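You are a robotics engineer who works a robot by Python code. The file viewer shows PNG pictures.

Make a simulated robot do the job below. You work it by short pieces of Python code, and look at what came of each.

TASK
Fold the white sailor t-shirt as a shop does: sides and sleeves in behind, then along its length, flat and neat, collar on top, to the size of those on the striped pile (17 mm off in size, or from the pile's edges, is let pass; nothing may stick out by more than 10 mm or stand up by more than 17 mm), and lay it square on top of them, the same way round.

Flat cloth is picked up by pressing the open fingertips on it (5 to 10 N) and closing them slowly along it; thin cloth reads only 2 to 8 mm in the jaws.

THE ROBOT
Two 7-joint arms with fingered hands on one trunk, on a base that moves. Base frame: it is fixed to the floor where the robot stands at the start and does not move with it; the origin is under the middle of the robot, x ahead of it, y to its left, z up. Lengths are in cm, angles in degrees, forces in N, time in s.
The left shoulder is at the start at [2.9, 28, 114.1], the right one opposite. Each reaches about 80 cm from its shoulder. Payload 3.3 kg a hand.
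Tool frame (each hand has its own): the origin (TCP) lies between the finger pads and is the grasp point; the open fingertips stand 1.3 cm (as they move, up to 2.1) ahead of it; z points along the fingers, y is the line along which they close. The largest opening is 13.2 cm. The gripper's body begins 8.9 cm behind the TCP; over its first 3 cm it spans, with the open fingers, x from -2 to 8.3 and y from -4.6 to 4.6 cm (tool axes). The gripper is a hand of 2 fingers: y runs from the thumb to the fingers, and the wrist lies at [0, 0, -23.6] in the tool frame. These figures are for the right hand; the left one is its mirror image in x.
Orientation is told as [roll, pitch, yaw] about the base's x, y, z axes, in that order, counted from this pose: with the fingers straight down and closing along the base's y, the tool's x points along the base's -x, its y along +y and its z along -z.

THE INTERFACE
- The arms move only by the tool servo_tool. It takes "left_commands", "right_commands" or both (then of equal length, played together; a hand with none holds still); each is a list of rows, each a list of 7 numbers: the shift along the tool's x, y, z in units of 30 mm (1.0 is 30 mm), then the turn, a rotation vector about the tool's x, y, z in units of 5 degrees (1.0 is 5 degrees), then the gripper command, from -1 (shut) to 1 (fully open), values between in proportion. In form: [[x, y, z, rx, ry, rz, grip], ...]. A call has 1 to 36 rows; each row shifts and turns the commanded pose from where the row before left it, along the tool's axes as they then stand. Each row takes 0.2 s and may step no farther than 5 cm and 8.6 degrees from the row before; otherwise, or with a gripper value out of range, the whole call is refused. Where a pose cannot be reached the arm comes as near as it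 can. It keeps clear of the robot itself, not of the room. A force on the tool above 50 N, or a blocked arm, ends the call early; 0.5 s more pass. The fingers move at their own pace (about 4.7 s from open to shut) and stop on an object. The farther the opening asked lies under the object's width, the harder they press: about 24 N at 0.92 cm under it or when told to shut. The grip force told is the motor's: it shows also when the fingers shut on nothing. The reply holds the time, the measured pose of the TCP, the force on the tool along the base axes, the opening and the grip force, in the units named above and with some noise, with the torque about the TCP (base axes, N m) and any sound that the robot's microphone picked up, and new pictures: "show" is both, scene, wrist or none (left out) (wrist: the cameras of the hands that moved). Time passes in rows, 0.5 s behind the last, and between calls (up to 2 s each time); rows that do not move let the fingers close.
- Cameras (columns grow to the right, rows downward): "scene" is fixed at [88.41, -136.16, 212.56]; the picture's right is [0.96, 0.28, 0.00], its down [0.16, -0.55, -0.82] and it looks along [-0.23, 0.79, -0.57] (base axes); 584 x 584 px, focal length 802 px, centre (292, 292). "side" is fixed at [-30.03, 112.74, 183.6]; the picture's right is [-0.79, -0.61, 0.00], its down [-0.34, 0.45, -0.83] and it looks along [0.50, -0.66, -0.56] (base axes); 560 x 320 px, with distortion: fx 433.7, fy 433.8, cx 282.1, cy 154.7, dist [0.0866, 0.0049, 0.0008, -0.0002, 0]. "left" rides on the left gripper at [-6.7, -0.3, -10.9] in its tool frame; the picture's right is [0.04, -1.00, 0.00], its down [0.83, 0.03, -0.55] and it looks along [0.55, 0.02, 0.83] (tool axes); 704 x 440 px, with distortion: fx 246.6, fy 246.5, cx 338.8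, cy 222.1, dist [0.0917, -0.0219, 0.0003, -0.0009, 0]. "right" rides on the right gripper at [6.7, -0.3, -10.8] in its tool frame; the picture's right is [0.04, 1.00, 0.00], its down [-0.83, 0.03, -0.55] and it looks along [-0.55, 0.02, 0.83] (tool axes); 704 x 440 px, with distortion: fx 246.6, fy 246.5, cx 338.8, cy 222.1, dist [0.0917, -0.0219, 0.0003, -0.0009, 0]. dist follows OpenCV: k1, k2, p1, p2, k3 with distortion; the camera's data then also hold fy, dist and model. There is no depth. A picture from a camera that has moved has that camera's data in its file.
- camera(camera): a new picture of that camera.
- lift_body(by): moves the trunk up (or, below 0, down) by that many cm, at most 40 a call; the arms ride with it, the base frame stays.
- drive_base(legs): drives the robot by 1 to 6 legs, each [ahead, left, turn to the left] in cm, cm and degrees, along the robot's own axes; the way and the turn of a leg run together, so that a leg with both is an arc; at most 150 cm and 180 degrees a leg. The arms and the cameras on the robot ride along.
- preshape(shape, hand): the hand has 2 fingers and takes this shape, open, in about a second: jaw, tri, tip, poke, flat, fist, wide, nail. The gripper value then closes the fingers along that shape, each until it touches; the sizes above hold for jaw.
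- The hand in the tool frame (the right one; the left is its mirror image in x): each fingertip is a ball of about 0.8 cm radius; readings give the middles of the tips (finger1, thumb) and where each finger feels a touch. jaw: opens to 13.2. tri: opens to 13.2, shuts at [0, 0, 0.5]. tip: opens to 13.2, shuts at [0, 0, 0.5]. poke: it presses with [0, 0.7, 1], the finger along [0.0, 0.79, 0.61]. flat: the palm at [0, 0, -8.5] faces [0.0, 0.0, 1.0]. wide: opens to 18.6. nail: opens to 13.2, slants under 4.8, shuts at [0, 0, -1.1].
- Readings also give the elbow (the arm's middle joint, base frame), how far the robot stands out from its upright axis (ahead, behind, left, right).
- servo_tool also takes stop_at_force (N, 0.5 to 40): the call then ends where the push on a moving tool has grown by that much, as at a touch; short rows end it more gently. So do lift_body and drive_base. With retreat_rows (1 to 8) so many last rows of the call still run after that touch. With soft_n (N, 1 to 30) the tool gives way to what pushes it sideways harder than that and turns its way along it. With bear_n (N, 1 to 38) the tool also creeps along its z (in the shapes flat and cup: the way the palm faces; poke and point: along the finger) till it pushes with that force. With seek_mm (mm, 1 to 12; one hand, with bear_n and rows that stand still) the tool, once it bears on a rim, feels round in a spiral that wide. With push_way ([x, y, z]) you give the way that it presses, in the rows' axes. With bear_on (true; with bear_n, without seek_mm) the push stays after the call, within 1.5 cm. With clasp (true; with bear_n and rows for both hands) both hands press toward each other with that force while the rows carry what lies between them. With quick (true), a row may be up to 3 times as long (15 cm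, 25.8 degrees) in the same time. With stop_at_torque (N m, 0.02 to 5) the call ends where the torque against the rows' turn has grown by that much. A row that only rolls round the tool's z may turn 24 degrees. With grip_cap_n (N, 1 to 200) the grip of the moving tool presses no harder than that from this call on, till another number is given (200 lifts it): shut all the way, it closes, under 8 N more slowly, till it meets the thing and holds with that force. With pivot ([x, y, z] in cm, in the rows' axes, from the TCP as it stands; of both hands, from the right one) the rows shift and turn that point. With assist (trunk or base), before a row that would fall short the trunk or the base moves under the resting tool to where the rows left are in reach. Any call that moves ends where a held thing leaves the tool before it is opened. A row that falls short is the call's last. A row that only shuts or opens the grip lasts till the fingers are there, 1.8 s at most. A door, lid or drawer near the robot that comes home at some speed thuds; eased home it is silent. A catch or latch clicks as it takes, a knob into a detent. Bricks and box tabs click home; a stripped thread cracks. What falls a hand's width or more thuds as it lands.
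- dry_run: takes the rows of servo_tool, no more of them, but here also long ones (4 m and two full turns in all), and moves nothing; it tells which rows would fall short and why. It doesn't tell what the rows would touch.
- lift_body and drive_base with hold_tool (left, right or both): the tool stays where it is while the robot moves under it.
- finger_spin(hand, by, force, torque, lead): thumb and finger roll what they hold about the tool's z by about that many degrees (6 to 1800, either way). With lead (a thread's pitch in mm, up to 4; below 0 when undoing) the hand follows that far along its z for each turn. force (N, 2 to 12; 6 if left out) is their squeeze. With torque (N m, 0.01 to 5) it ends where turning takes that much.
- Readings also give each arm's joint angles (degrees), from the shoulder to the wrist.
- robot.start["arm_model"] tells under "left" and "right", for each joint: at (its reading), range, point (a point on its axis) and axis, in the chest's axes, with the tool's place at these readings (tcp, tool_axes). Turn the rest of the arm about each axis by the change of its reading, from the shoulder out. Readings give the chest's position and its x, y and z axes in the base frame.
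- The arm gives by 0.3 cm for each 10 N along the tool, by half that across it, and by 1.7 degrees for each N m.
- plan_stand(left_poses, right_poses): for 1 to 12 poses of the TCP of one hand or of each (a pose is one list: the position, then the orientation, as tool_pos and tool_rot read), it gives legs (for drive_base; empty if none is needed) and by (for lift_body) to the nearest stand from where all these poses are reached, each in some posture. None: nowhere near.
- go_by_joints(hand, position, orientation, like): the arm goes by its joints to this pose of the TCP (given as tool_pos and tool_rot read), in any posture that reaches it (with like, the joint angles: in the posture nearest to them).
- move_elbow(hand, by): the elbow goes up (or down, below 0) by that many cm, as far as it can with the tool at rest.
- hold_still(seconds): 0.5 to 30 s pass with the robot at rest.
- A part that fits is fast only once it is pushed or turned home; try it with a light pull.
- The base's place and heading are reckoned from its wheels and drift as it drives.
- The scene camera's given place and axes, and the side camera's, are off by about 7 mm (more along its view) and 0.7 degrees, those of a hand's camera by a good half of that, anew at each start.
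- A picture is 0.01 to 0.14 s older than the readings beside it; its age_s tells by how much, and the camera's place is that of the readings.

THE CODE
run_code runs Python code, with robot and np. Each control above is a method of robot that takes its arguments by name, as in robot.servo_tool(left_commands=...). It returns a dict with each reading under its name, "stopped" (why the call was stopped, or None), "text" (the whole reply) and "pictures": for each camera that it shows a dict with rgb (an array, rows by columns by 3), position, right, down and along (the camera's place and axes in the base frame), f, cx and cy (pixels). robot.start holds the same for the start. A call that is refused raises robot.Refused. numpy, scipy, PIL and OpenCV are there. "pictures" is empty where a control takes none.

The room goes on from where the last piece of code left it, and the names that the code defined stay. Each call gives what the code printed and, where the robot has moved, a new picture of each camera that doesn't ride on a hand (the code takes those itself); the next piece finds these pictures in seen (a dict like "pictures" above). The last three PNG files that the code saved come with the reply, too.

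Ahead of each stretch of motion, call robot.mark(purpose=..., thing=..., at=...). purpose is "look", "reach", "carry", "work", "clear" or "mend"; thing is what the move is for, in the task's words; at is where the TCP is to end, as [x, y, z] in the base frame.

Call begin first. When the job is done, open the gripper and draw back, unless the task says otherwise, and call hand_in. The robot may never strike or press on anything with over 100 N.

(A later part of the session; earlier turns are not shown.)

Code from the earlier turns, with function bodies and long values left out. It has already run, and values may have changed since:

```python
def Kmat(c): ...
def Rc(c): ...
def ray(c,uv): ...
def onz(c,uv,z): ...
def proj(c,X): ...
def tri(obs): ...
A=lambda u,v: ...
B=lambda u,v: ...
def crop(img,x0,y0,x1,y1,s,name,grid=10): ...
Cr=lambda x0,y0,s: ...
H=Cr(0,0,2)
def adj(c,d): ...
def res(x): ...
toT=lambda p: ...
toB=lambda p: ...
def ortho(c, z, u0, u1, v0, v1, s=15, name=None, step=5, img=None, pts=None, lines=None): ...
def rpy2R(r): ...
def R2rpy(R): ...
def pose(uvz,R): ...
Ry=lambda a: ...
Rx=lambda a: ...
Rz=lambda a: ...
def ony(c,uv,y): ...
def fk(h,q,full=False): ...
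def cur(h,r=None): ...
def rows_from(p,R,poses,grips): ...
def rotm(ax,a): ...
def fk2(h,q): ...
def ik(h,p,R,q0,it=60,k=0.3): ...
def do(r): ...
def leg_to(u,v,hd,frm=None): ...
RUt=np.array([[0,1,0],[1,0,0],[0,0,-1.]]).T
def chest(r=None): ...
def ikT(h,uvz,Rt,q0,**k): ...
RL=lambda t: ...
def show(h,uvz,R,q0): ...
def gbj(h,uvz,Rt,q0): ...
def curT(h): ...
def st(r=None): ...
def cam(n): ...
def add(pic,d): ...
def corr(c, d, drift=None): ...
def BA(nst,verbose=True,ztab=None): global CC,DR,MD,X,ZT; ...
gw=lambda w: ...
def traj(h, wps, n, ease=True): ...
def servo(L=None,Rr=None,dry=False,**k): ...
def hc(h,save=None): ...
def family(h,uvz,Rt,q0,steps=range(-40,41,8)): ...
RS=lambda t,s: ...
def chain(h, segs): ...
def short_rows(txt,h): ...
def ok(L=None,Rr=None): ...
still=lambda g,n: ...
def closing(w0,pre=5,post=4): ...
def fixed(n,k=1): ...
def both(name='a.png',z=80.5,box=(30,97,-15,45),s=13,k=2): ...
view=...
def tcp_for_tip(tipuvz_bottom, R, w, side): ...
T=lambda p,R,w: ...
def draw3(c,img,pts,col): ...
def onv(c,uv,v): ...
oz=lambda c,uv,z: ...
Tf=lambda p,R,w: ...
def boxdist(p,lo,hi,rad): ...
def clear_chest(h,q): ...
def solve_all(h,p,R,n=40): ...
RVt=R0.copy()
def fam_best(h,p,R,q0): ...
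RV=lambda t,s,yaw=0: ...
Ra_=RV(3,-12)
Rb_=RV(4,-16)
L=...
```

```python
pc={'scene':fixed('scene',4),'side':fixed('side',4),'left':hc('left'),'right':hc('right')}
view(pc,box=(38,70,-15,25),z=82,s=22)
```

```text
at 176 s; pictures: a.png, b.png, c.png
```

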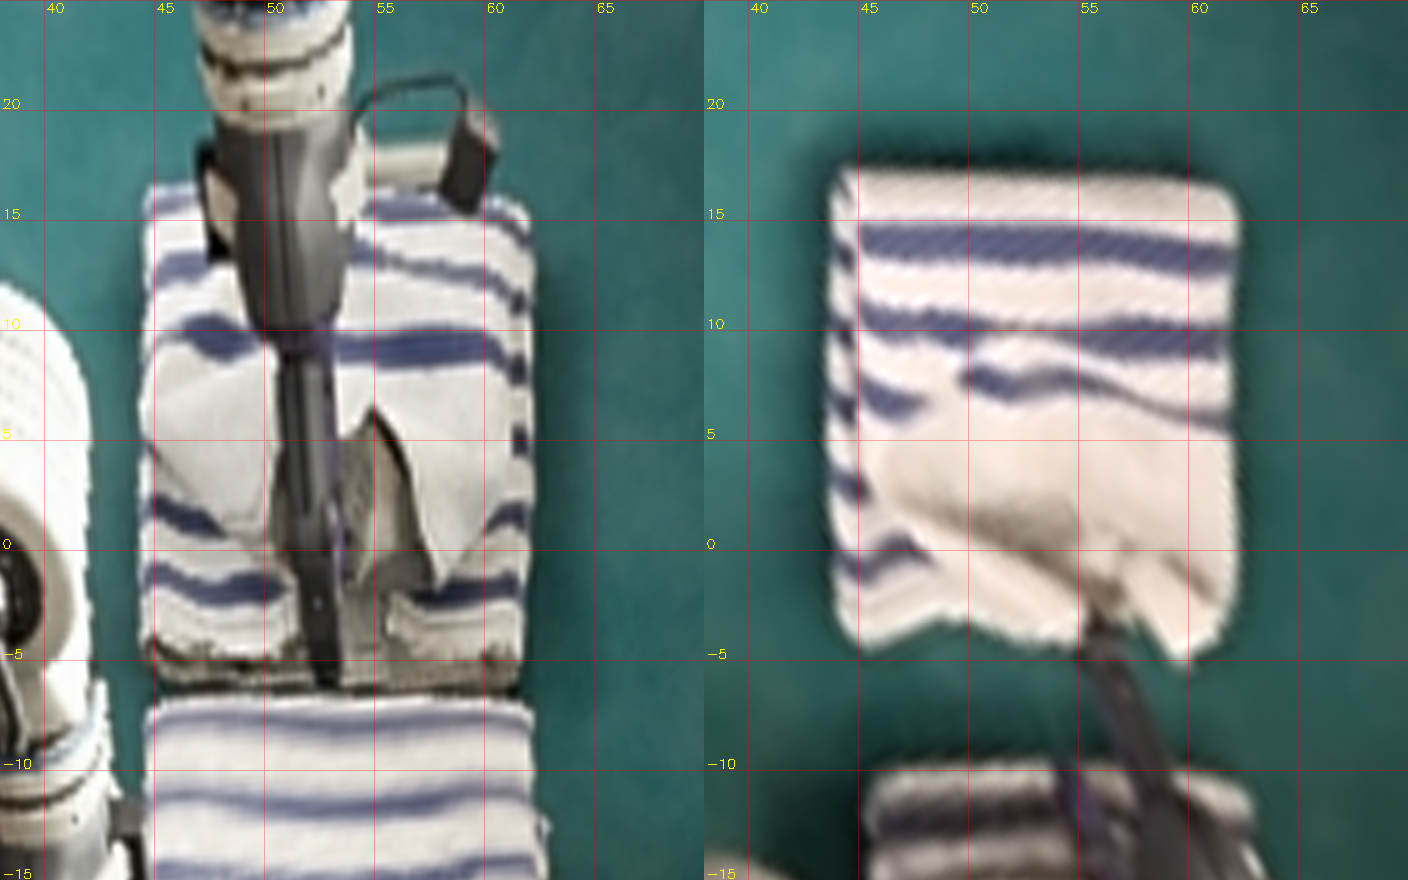

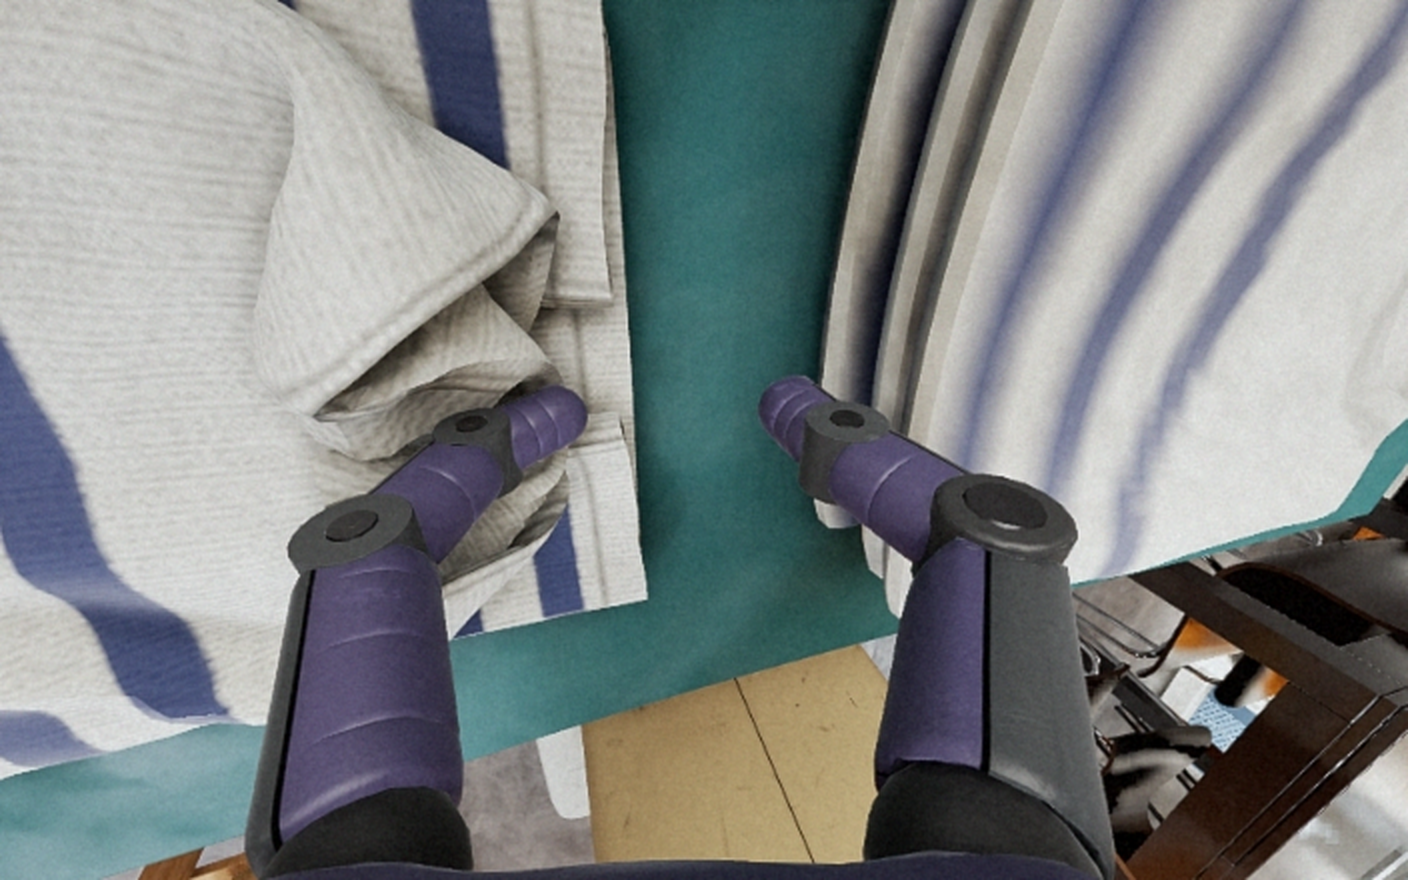

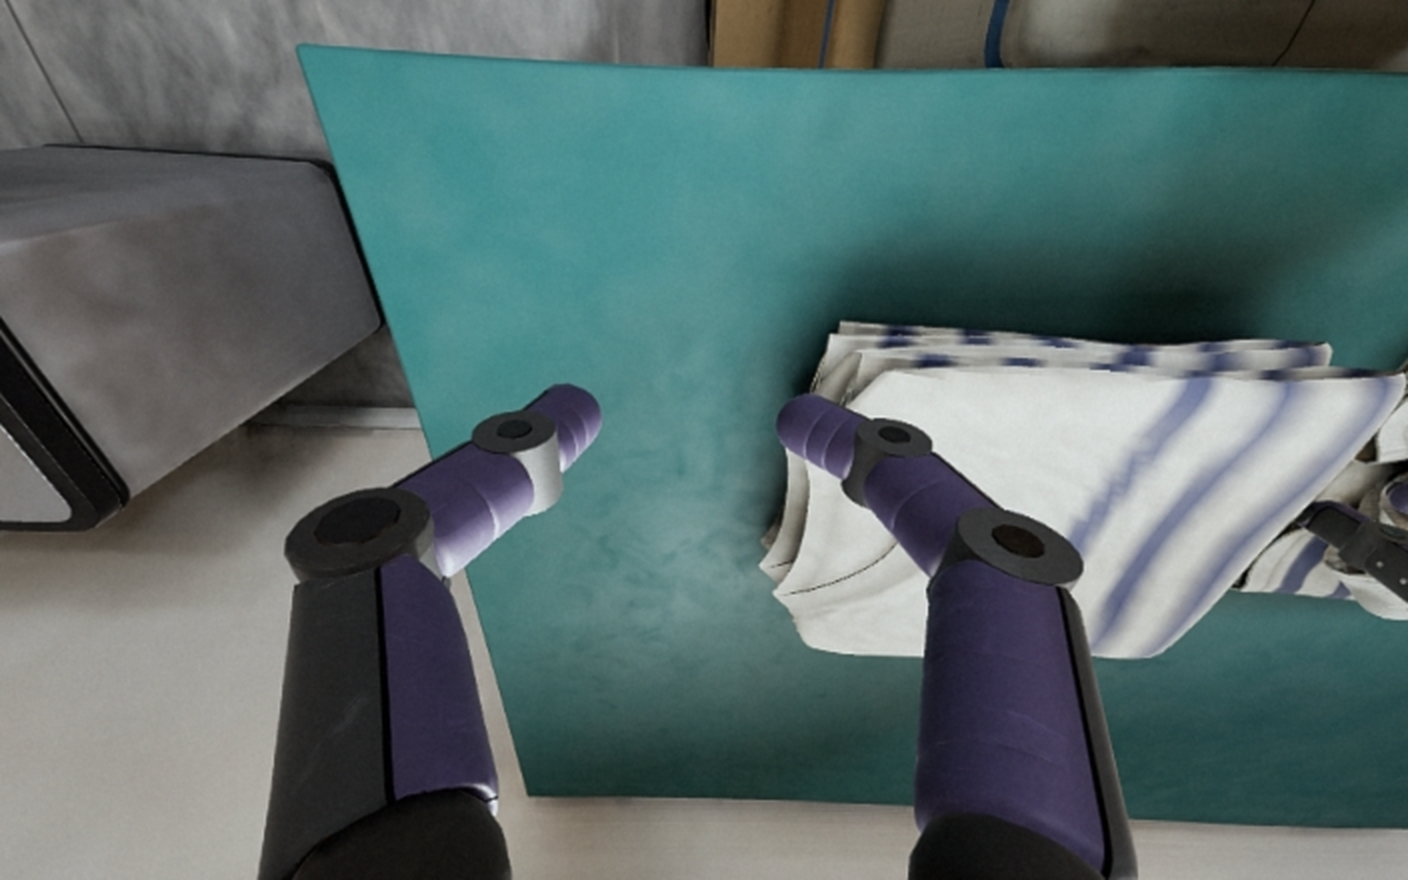

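```python
for k in('scene','side'):
    p=proj(pc[k],toB([53,3,82]))[0];print(k,p)
p=proj(pc['scene'],toB([53,3,82]))[0].astype(int)
crop(pc['scene']['rgb'],p[0]-55,p[1]-45,p[0]+55,p[1]+35,12,'a.png')
p=proj(pc['side'],toB([53,5,82]))[0].astype(int)
crop(pc['side']['rgb'],p[0]-45,p[1]-30,p[0]+45,p[1]+30,14,'b.png')
cL=pc['left']
for name,px in dict(corner=(290,405),notch=(315,415),seam_end=(557,210),edge_mid=(262,300),edge_top=(292,70),collar=(487,285),collar2=(548,365),near_low=(445,620),near2=(565,505)).items():
    print(name,[np.round(oz(cL,H(*px),z)[:2],1) for z in(81,82,83,84,85)])
ortho(cL,83,42,66,-10,12,40,'c.png',step=2)
```

```text
scene [308.55 363.86]
side [271.51 183.26]
corner [array([53.4,  4.7]), array([53.8,  4.3]), array([54.1,  3.9]), array([54.5,  3.4]), array([54.9,  3. ])]
notch [array([53.1,  4.3]), array([53.4,  3.9]), array([53.8,  3.5]), array([54.2,  3.1]), array([54.6,  2.7])]
seam_end [array([57.6, -2.4]), array([57.7, -2.4]), array([57.8, -2.3]), array([57.9, -2.2]), array([57.9, -2.2])]
edge_mid [array([56. ,  4.3]), array([56.1,  3.9]), array([56.3,  3.5]), array([56.5,  3.1]), array([56.7,  2.7])]
edge_top [array([60.2,  2.2]), array([60.1,  1.9]), array([59.9,  1.7]), array([59.8,  1.4]), array([59.7,  1.1])]
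collar [array([56. , -0.4]), array([56.2, -0.5]), array([56.4, -0.6]), array([56.6, -0.6]), array([56.7, -0.7])]
collar2 [array([53.7, -1.6]), array([54.1, -1.6]), array([54.4, -1.5]), array([54.8, -1.5]), array([55.1, -1.5])]
near_low [array([45. ,  3.2]), array([46. ,  2.8]), array([46.9,  2.5]), array([47.9,  2.2]), array([48.9,  1.9])]
near2 [array([48.8, -1.4]), array([49.5, -1.4]), array([50.2, -1.4]), array([50.9, -1.4]), array([51.6, -1.4])]
at 176 s; pictures: a.png, b.png, c.png
```

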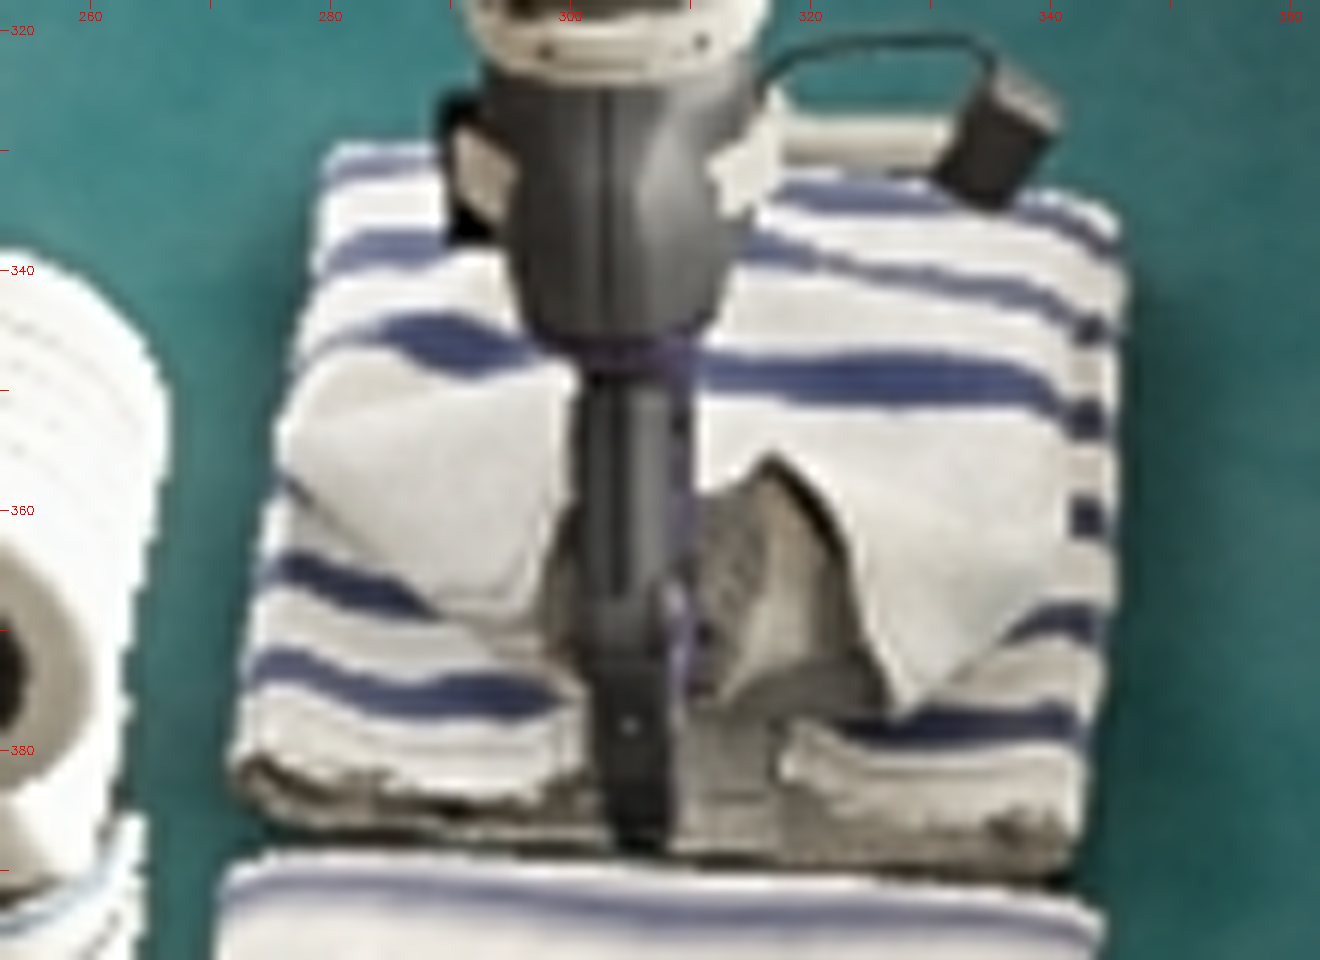

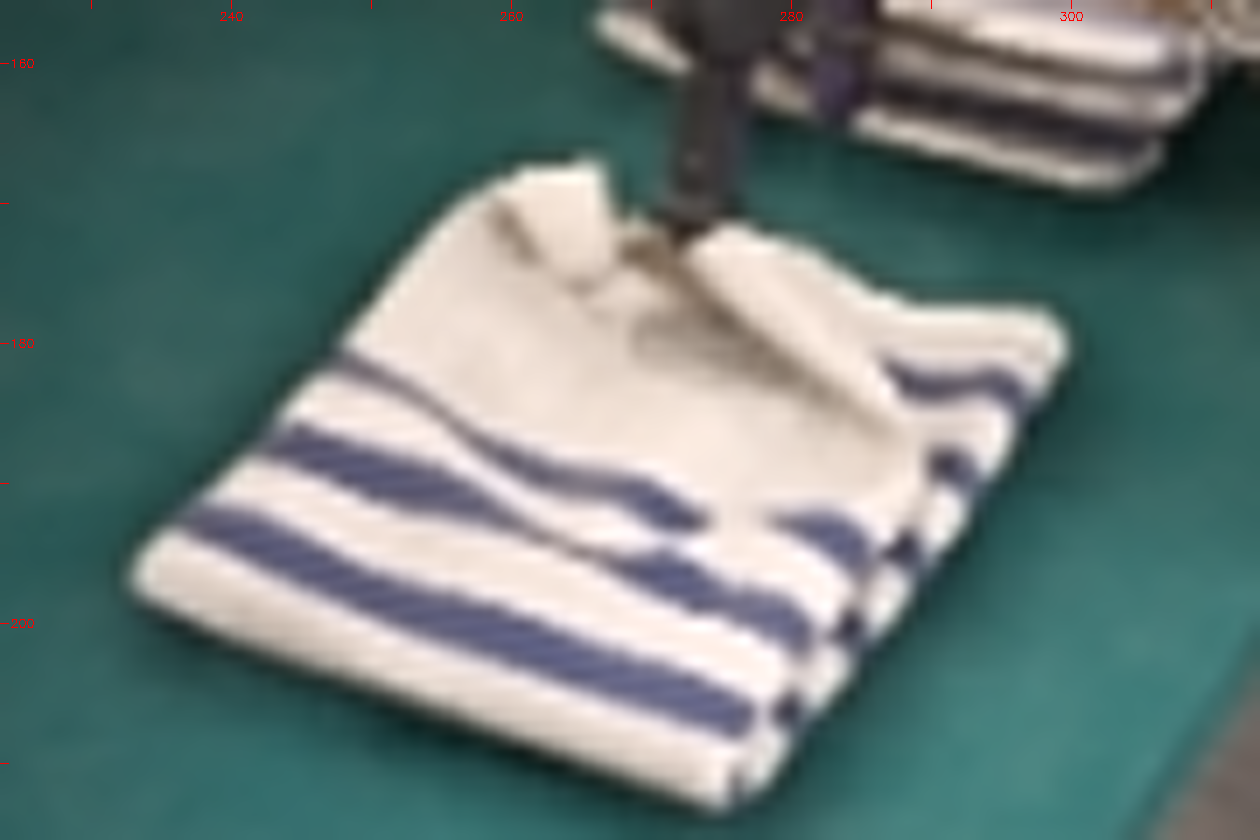

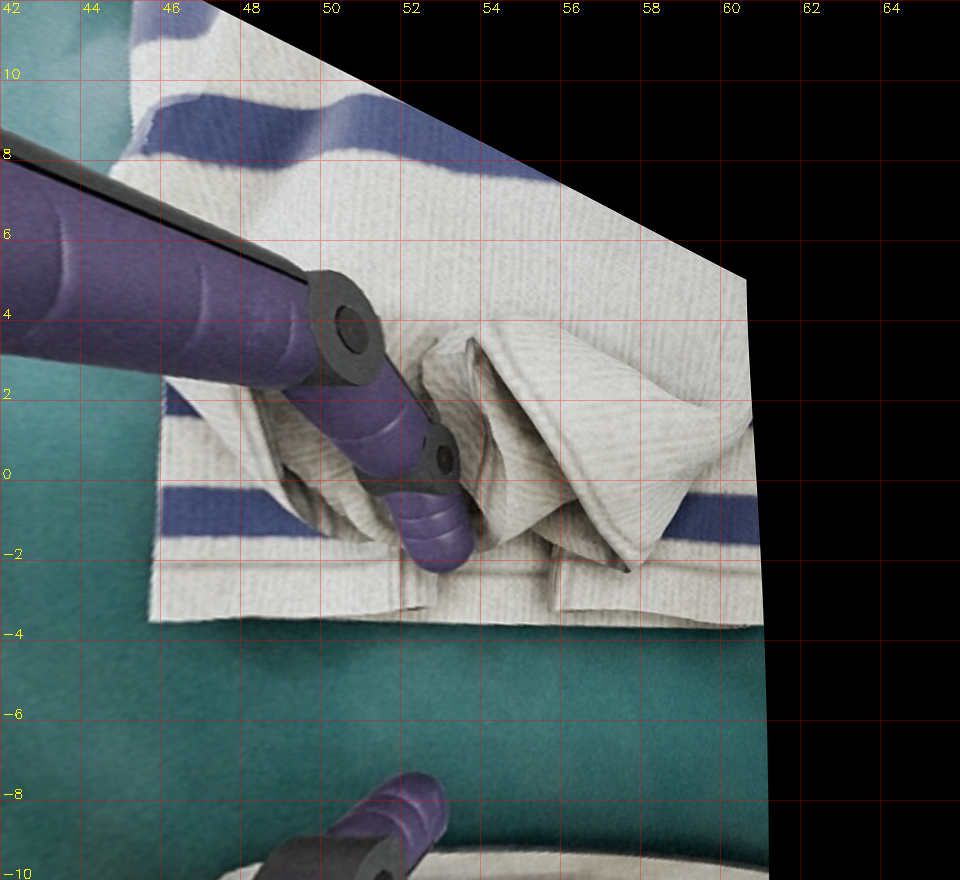

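```python
def T3(obs):
    X,e=tri(obs);return np.round(toT(X),2),e
print('far corner',T3([(pc['scene'],(316.8,355.5)),(cL,H(305,412))]))
print('far corner side',T3([(pc['side'],(264.8,176.3)),(cL,H(290,405))]))
print('seam end',T3([(pc['side'],(265.7,167.3)),(cL,H(557,210))]))
print('seam end scene',T3([(pc['scene'],(327.5,377)),(cL,H(557,210))]))
print('collar tip far',T3([(pc['side'],(266.5,178)),(cL,H(335,445))]))
for z in (82,83,84,85):
    print(z,'near ear top (side)',np.round(oz(pc['side'],(273.2,173.3),z),1),'near ear (scene)',np.round(oz(pc['scene'],(300.5,349),z),1),np.round(oz(pc['scene'],(296,368),z),1))
print(T3([(pc['side'],(273.2,173.3)),(pc['scene'],(300.5,356))]))
print(T3([(pc['side'],(273.2,173.3)),(pc['scene'],(300.5,349))]))
```

```text
far corner (array([54.93,  2.64, 85.25]), [0.13, 0.13])
far corner side (array([55.16,  3.27, 84.83]), [0.41, 0.41])
seam end (array([57.98, -2.14, 84.47]), [0.11, 0.11])
seam end scene (array([57.86, -2.33, 82.64]), [0.1, 0.1])
collar tip far (array([54.25,  3.18, 84.38]), [0.65, 0.65])
82 near ear top (side) [55.2 -2.8 82. ] near ear (scene) [50.6  8.7 82. ] [50.   1.2 82. ]
83 near ear top (side) [54.6 -1.6 83. ] near ear (scene) [50.7  7.5 83. ] [50. -0. 83.]
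84 near ear top (side) [54.  -0.5 84. ] near ear (scene) [50.7  6.3 84. ] [50.1 -1.2 84. ]
85 near ear top (side) [53.4  0.7 85. ] near ear (scene) [50.8  5.1 85. ] [50.2 -2.3 85. ]
(array([51.87,  1.78, 85.88]), [0.9, 0.9])
(array([51.51,  3.03, 86.95]), [0.63, 0.63])
at 176 s; pictures: none, as the robot has not moved
```

```python
print(np.round(RUt,2),np.round(RVt,2))
for nm,R in(('RS',RS(0,-12)),('RS180',Rx(-12)@Rz(180)@RUt)):
    print(nm,np.round(R,2))
    L=traj('left',[(.25,(53.1,-2.8,89.5),RV(4,-16),gw(3.5)),(.75,(53.2,6.5,89),R,gw(2)),(1,(53.2,6.5,86.5),R,gw(2))],24)
    try: print(ok(L))
    except Exception as e: print(e)
    servo(chain('left',[((53.1,-2.8,89.5),RV(4,-16)),((53.2,6.5,89),R),((53.2,6,84.1),R),((53.2,-3,83.6),R)]),dry=True)
```

```text
[[ 0.  1.  0.]
 [ 1.  0.  0.]
 [ 0.  0. -1.]] [[-1.  0.  0.]
 [ 0.  1.  0.]
 [ 0.  0. -1.]]
RS [[ 0.    1.    0.  ]
 [ 0.98  0.   -0.21]
 [-0.21  0.   -0.98]]
left hand would fall short: row 6, 7, 8, 9, 10, 11, 12, 13, 14, 15, 16, 17, 18, 19, 20, 21, 22, 23, 24 (row 6: the arm would meet the robot's body; short by 1.0 cm and 0.0 degrees; another posture of the arm reaches the last pose; with assist the robot looks for a place from which the rows are in reach)
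left fingertips at the last pose, as now bent (base frame): [[54.0, 17.3, 86.0], [47.9, 16.1, 86.0]]
False
left hand would fall short: row 1, 2 (row 1: the arm would meet the robot's body; short by 1.9 cm and 0.0 degrees; another posture of the arm reaches the last pose; with assist the robot looks for a place from which the rows are in reach)
left fingertips at the last pose, as now bent (base frame): [[55.9, 8.0, 83.1], [49.8, 6.8, 83.1]]
RS180 [[-0.   -1.    0.  ]
 [-0.98  0.   -0.21]
 [ 0.21 -0.   -0.98]]
left hand would fall short: row 6, 7, 8, 9, 10, 11, 12, 13, 14, 15, 16, 17, 18, 19, 20, 21, 22, 23, 24 (row 6: the arm would meet the robot's body; short by 1.0 cm and 0.0 degrees; another posture of the arm reaches the last pose; with assist the robot looks for a place from which the rows are in reach)
left fingertips at the last pose, as now bent (base frame): [[47.9, 16.1, 86.0], [54.0, 17.3, 86.0]]
False
left hand would fall short: row 1, 2, 3, 4 (row 1: the arm would meet the robot's body; short by 1.9 cm and 0.0 degrees; another posture of the arm reaches the last pose; with assist the robot looks for a place from which the rows are in reach)
left fingertips at the last pose, as now bent (base frame): [[49.8, 6.8, 83.1], [55.9, 8.0, 83.1]]
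at 176 s; pictures: scene, side
```

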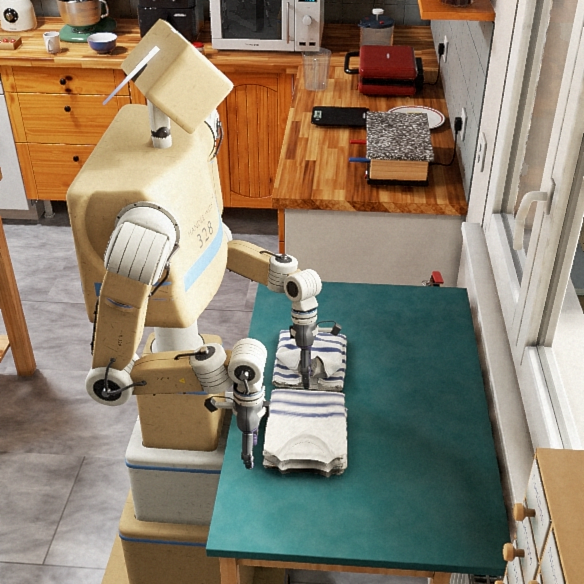

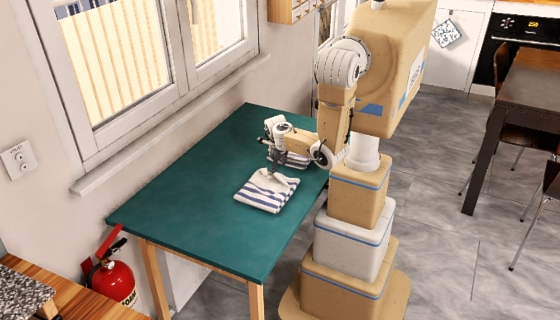

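```python
def shortinfo(L=None,Rr=None):
    a={}
    if L is not None:a['left_commands']=L
    if Rr is not None:a['right_commands']=Rr
    t=robot.dry_run(**a)['text']
    return ' | '.join(l[:230] for l in t.split('\n') if 'fall short' in l) or 'ok'
for nm,R in(('RS',RS(0,-15)),('RS5',RS(5,-20))):
  for p1,R1 in(((53.1,-2.5,88.5),RV(4,-22)),((53.1,-2,88.5),RV(6,-25)),((53.1,-3,88.5),RV(8,-28))):
    L=traj('left',[(.25,p1,R1,gw(3.5)),(.75,(53.2,6.5,89),R,gw(2)),(1,(53.2,6.5,86.5),R,gw(2))],24)
    print(nm,p1,shortinfo(L))
```

```text
RS (53.1, -2.5, 88.5) left hand would fall short: row 8, 9, 10, 11, 12, 13, 14, 15, 16, 17, 18, 19, 20, 21, 22, 23, 24 (row 8: the arm would meet the robot's body; short by 0.6 cm and 0.0 degrees; another posture of the arm reaches the last pose; with 
RS (53.1, -2, 88.5) left hand would fall short: row 10, 11 (row 10: joint 5, 7 at its end (1 is at the shoulder); short by 1.3 cm and 10.0 degrees; another posture of the arm reaches the last pose; with assist the robot looks for a place from which t
RS (53.1, -3, 88.5) ok
RS5 (53.1, -2.5, 88.5) left hand would fall short: row 8, 9, 10, 11, 12, 13, 14, 15, 16, 17, 18, 19, 20, 21, 22, 23, 24 (row 8: the arm would meet the robot's body; short by 0.6 cm and 0.0 degrees; another posture of the arm reaches the last pose; with 
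RS5 (53.1, -2, 88.5) ok
RS5 (53.1, -3, 88.5) ok
at 176 s; pictures: scene, side
```

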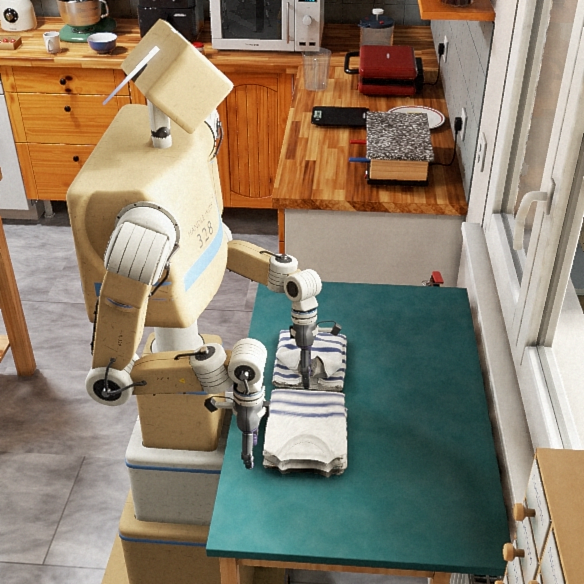

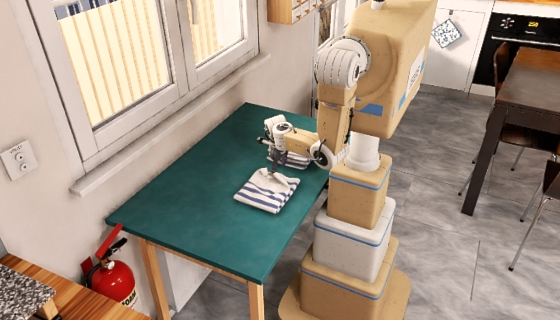

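```python
R=RS(0,-22)
L=traj('left',[(.28,(53.1,-3,89.3),RV(8,-28),gw(3.5)),(.75,(53.2,6.5,89),R,gw(2)),(1,(53.2,7,86.3),R,gw(2))],24)
print(shortinfo(L))
if ok(L):
    robot.mark(purpose='mend',thing='turned-in shoulder corners of the white sailor t-shirt',at=list(map(float,toB([53.2,7,86.3]))))
    r=servo(L,show='both');pc={k:corr(v,MD[k]) for k,v in r['pictures'].items()};pc['side']=fixed('side');view(pc,box=(38,70,-15,25),z=83,s=22)
```

```text
ok
Traceback (most recent call last):
  File "code69", line 6, in <module>
    r=servo(L,show='both');pc={k:corr(v,MD[k]) for k,v in r['pictures'].items()};pc['side']=fixed('side');view(pc,box=(38,70,-15,25),z=83,s=22)
  File "code17", line 23, in servo
    r=do(robot.servo_tool(**a,**k))
         ~~~~~~~~~~~~~~~~^^^^^^^^^
Refused: row 11 steps farther than a row can; nothing moved
at 176 s; pictures: scene, side
```

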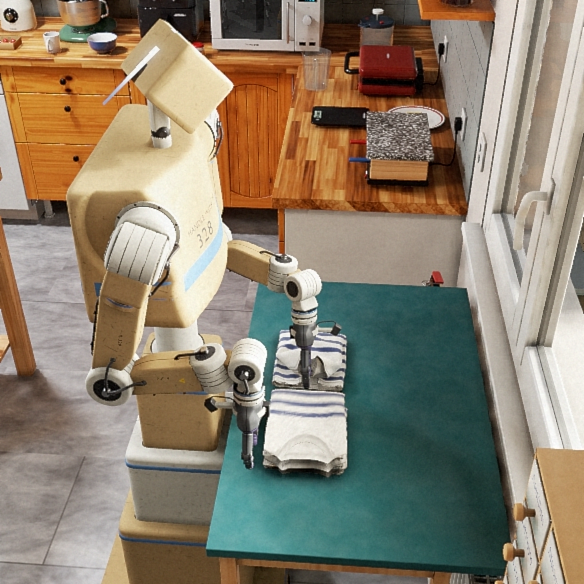

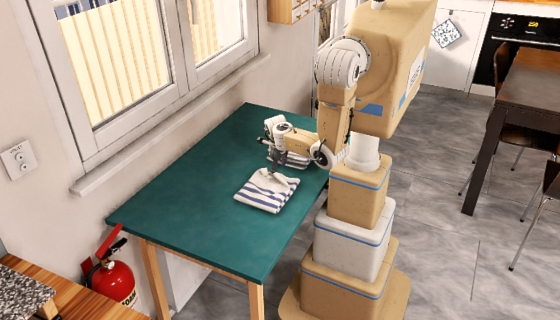

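```python
def mx(L):
    a=np.array(L);return round(float(np.linalg.norm(a[:,:3],axis=1).max()*3),2),round(float(np.linalg.norm(a[:,3:6],axis=1).max()*5),2)
R=RS(0,-22)
L=traj('left',[(.22,(53.1,-3,89.3),RV(8,-28),gw(3.5)),(.85,(53.2,6.5,88.5),R,gw(2)),(1,(53.2,7,86.3),R,gw(2))],28,ease=False)
print(mx(L),shortinfo(L))
if mx(L)[1]<8.5 and ok(L):
    r=servo(L,show='both');pc={k:corr(v,MD[k]) for k,v in r['pictures'].items()};pc['side']=fixed('side');view(pc,box=(38,70,-15,25),z=83,s=22)
```

```text
(1.17, 7.65) ok
t 183.4 stopped None
left [53.26  6.99 86.26] z-axis [ 0.   -0.38 -0.93] y [ 1. -0.  0.] F [ 0.39 -2.12  1.2 ] w 2.1 gf 0.2 q [27.5, 32.3, -51.7, 88.4, -66.6, -28.8, 114.7] tips [[-0.09, 1.81, 0.46], [0.02, -1.86, 0.44]]
right [ 43.79 -38.09  93.17] z-axis [-0.   -0.01 -1.  ] y [ 0.01  1.   -0.01] F [ 0.02  0.1  -0.1 ] w 4.53 gf 0.1 q [-20.9, -0.3, 1.7, 129.7, -0.2, -108.6, -91.0] tips [[0.01, 3.07, 0.47], [-0.01, -3.11, 0.52]]
at 183 s; pictures: scene, side, a.png, b.png
```

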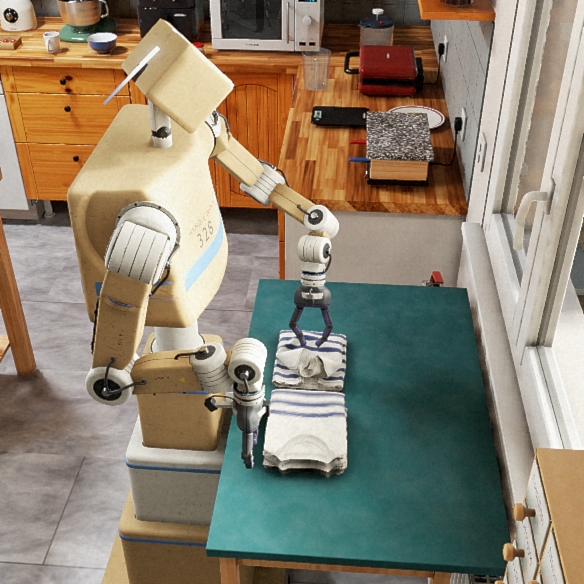

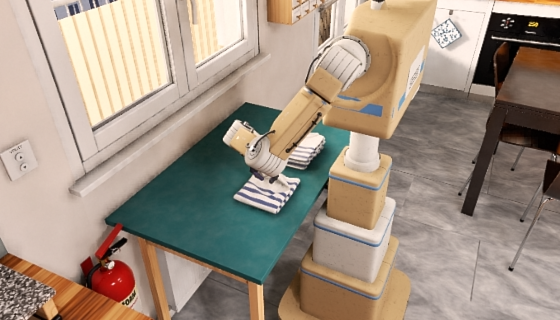

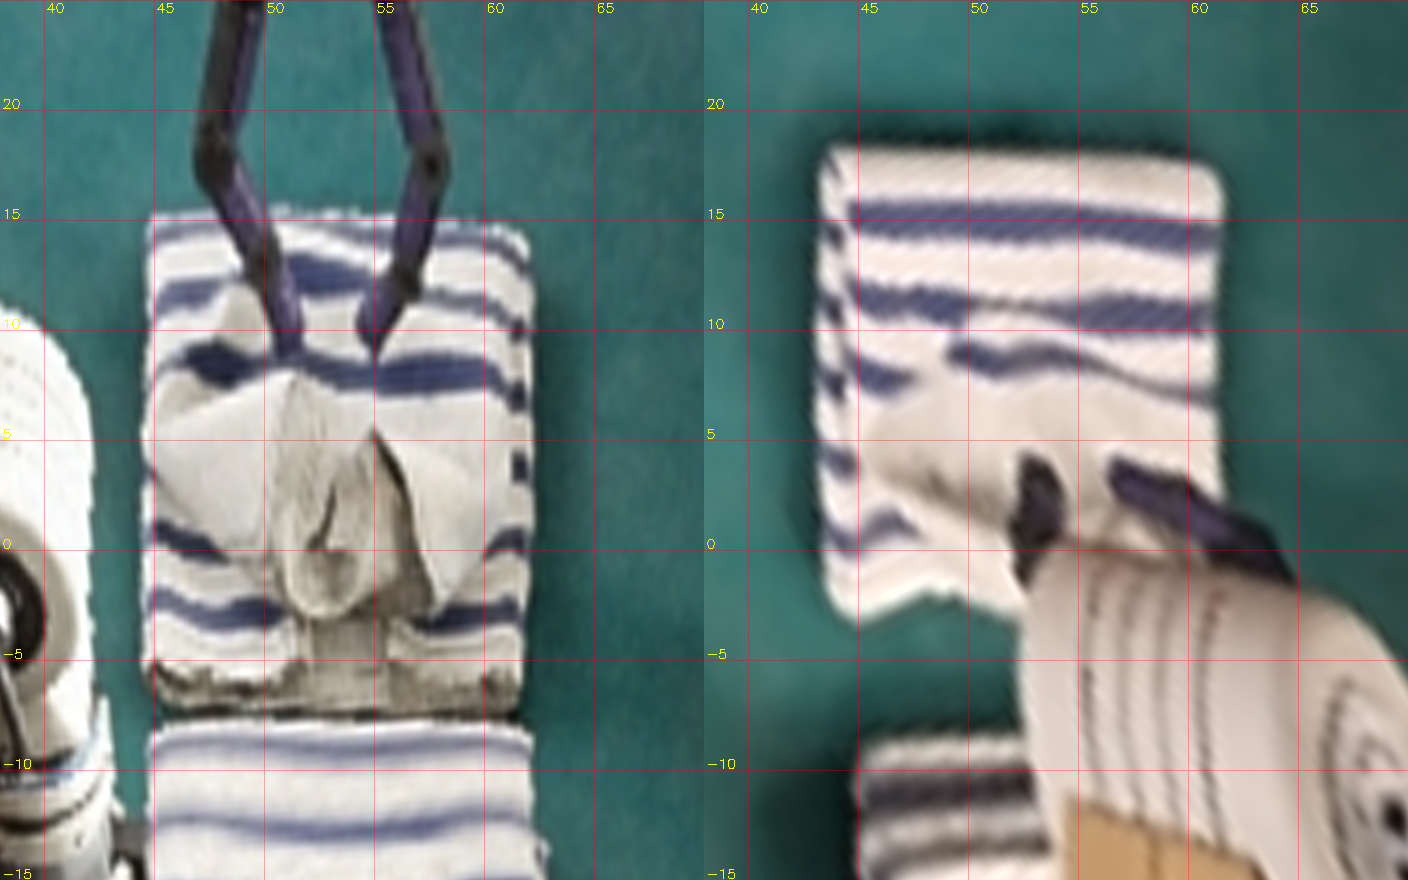

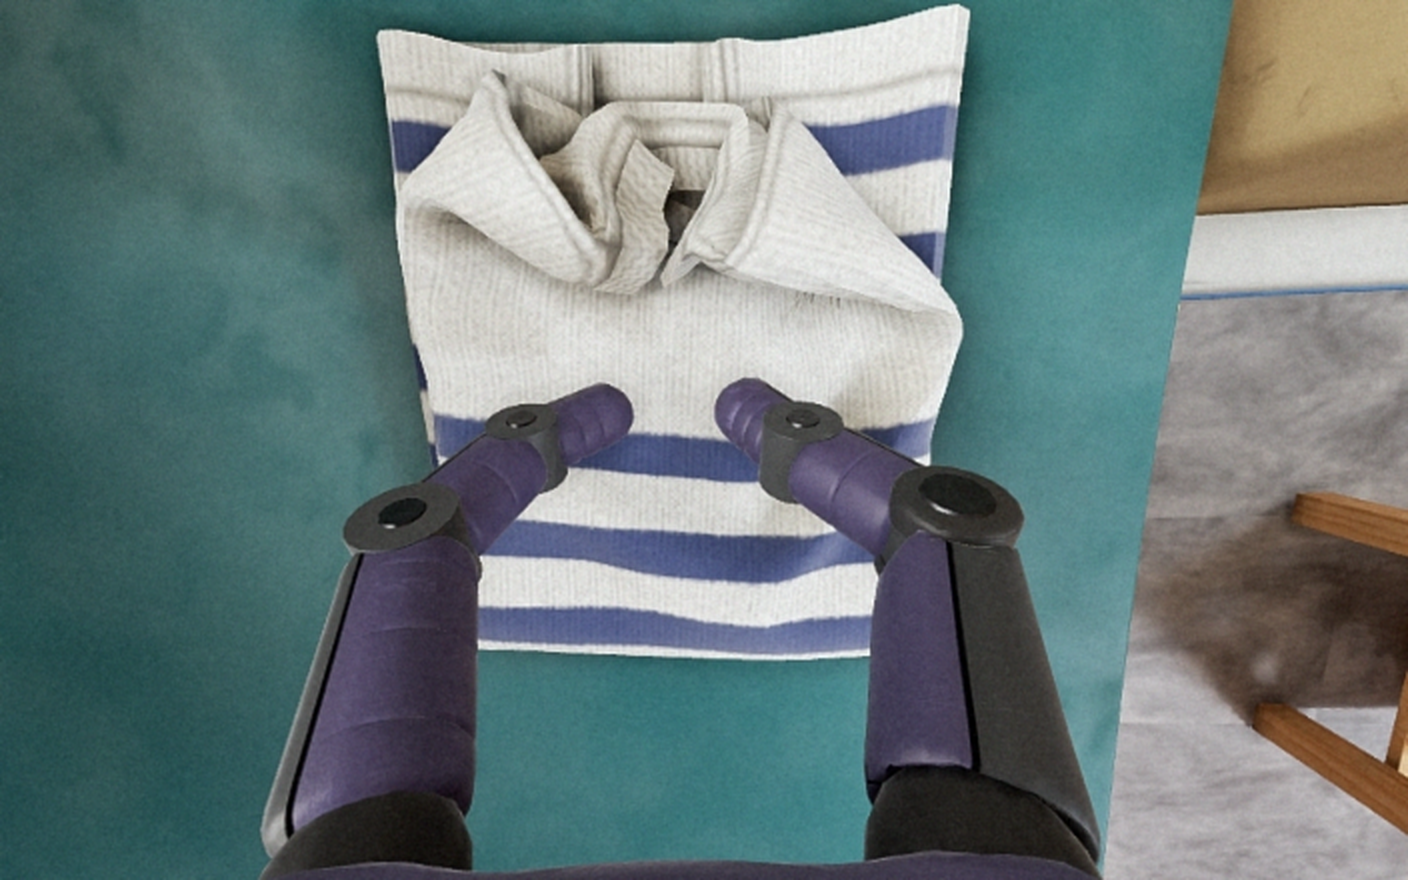

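```python
cL=pc['left'];sc=fixed('scene',4)
def sp(u,v,z=83): return proj(pc['scene'],toB([u,v,z]))[0]
print('near corner',T3([(sc,sp(51.0,8.0)),(cL,H(725,265))]))
print('near collar tip',T3([(sc,sp(51.8,8.2)),(cL,H(668,285))]))
print('far corner',T3([(sc,sp(54.9,5.4)),(cL,H(595,285))]))
print('near base',T3([(sc,sp(44.5,5.0)),(cL,H(960,318))]))
print('stripe1 edge mid',[ (z,np.round(oz(cL,H(670,435),z),1),np.round(oz(sc,sp(53.3,7.4),z),1)) for z in (82,83,84)])
print('stripe1 edge far',[ (z,np.round(oz(cL,H(450,417),z),1),np.round(oz(sc,sp(60,7.0),z),1)) for z in (82,83,84)])
print('back collar',T3([(sc,sp(53,-3.0)),(cL,H(675,103))]))
print('hem corners',T3([(sc,sp(44.7,-5.2)),(cL,H(965,6))]),T3([(sc,sp(61.6,-5.7)),(cL,H(380,31))]))
R=RS(0,-22);R2=RS(0,-26)
L=traj('left',[(.2,(53.1,5.5,84.2),R,gw(2.6)),(.45,(53.1,2.0,83.9),R,gw(6)),(.8,(53.1,-1.5,83.7),R2,gw(11.5)),(1,(53.1,-3.5,83.6),R2,gw(13.0))],28,ease=False)
print(mx(L),shortinfo(L))
```

```text
near corner (array([51.6 ,  3.37, 86.74]), [0.34, 0.34])
near collar tip (array([52.66,  3.72, 86.69]), [0.62, 0.62])
far corner (array([55.14,  3.45, 84.67]), [0.18, 0.18])
near base (array([44.59,  4.69, 83.21]), [0.07, 0.07])
stripe1 edge mid [(82, array([53.5,  8.2, 82. ]), array([53.2,  8.6, 82. ])), (83, array([53.5,  8. , 83. ]), array([53.3,  7.4, 83. ])), (84, array([53.4,  7.8, 84. ]), array([53.4,  6.2, 84. ]))]
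stripe1 edge far [(82, array([61. ,  7.3, 82. ]), array([60. ,  8.2, 82. ])), (83, array([60.5,  7.2, 83. ]), array([60.,  7., 83.])), (84, array([60. ,  7.1, 84. ]), array([60. ,  5.8, 84. ]))]
back collar (array([52.97, -1.85, 81.99]), [0.02, 0.02])
hem corners (array([44.62, -3.87, 81.78]), [0.07, 0.07]) (array([61.6 , -3.99, 81.47]), [0.02, 0.02])
(0.56, 0.61) ok
at 183 s; pictures: scene, side
```

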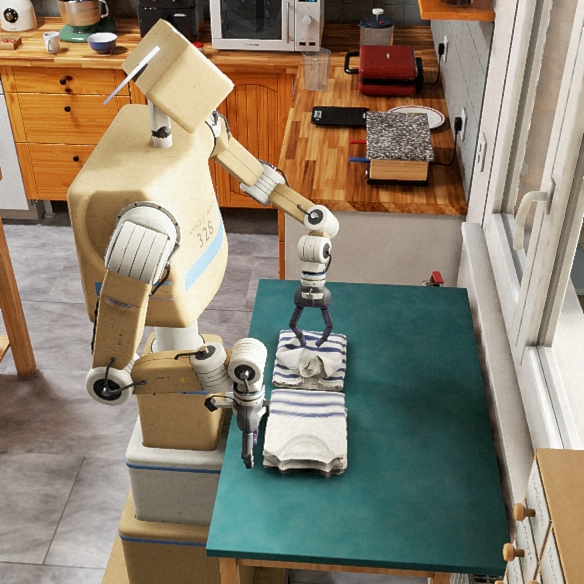

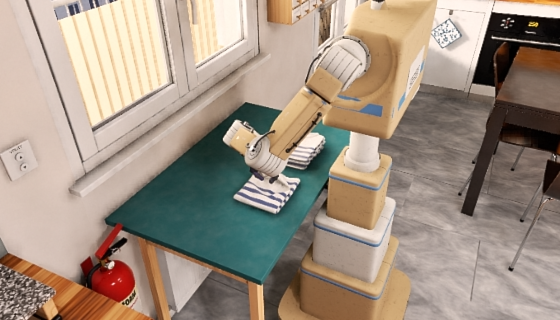

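```python
R=RS(0,-22);R2=RS(0,-26)
L=traj('left',[(.16,(53.2,5.6,83.8),R,gw(2.2)),(.3,(53.2,3.0,83.5),R,gw(2.8)),(.6,(53.2,0,83.4),R2,gw(7.8)),(.85,(53.2,-2.3,83.35),R2,gw(12)),(1,(53.2,-4.0,83.35),R2,gw(13.1))],32,ease=False)
if mx(L)[1]<8.5 and ok(L):
    robot.mark(purpose='mend',thing='turned-in shoulder corners of the white sailor t-shirt',at=list(map(float,toB([53.2,-4,83.35]))))
    r=servo(L,show='both');pc={k:corr(v,MD[k]) for k,v in r['pictures'].items()};pc['side']=fixed('side');view(pc,box=(38,70,-15,25),z=82,s=22)
```

```text
t 190.2 stopped None
left [53.18 -4.12 83.33] z-axis [-0.   -0.43 -0.9 ] y [ 1. -0. -0.] F [ 0.65 -2.37  1.1 ] w 13.08 gf 0.1 q [27.7, 15.7, -56.3, 73.9, -56.5, -32.9, 108.3] tips [[-0.13, 7.38, 0.47], [-0.04, -7.31, 0.47]]
right [ 43.79 -38.14  93.15] z-axis [-0.   -0.01 -1.  ] y [ 0.01  1.   -0.01] F [0.  0.  0.2] w 4.53 gf 0.0 q [-20.9, -0.3, 1.7, 129.7, -0.2, -108.6, -91.0] tips [[0.01, 3.07, 0.47], [-0.01, -3.11, 0.52]]
at 190 s; pictures: scene, side, a.png, b.png
```

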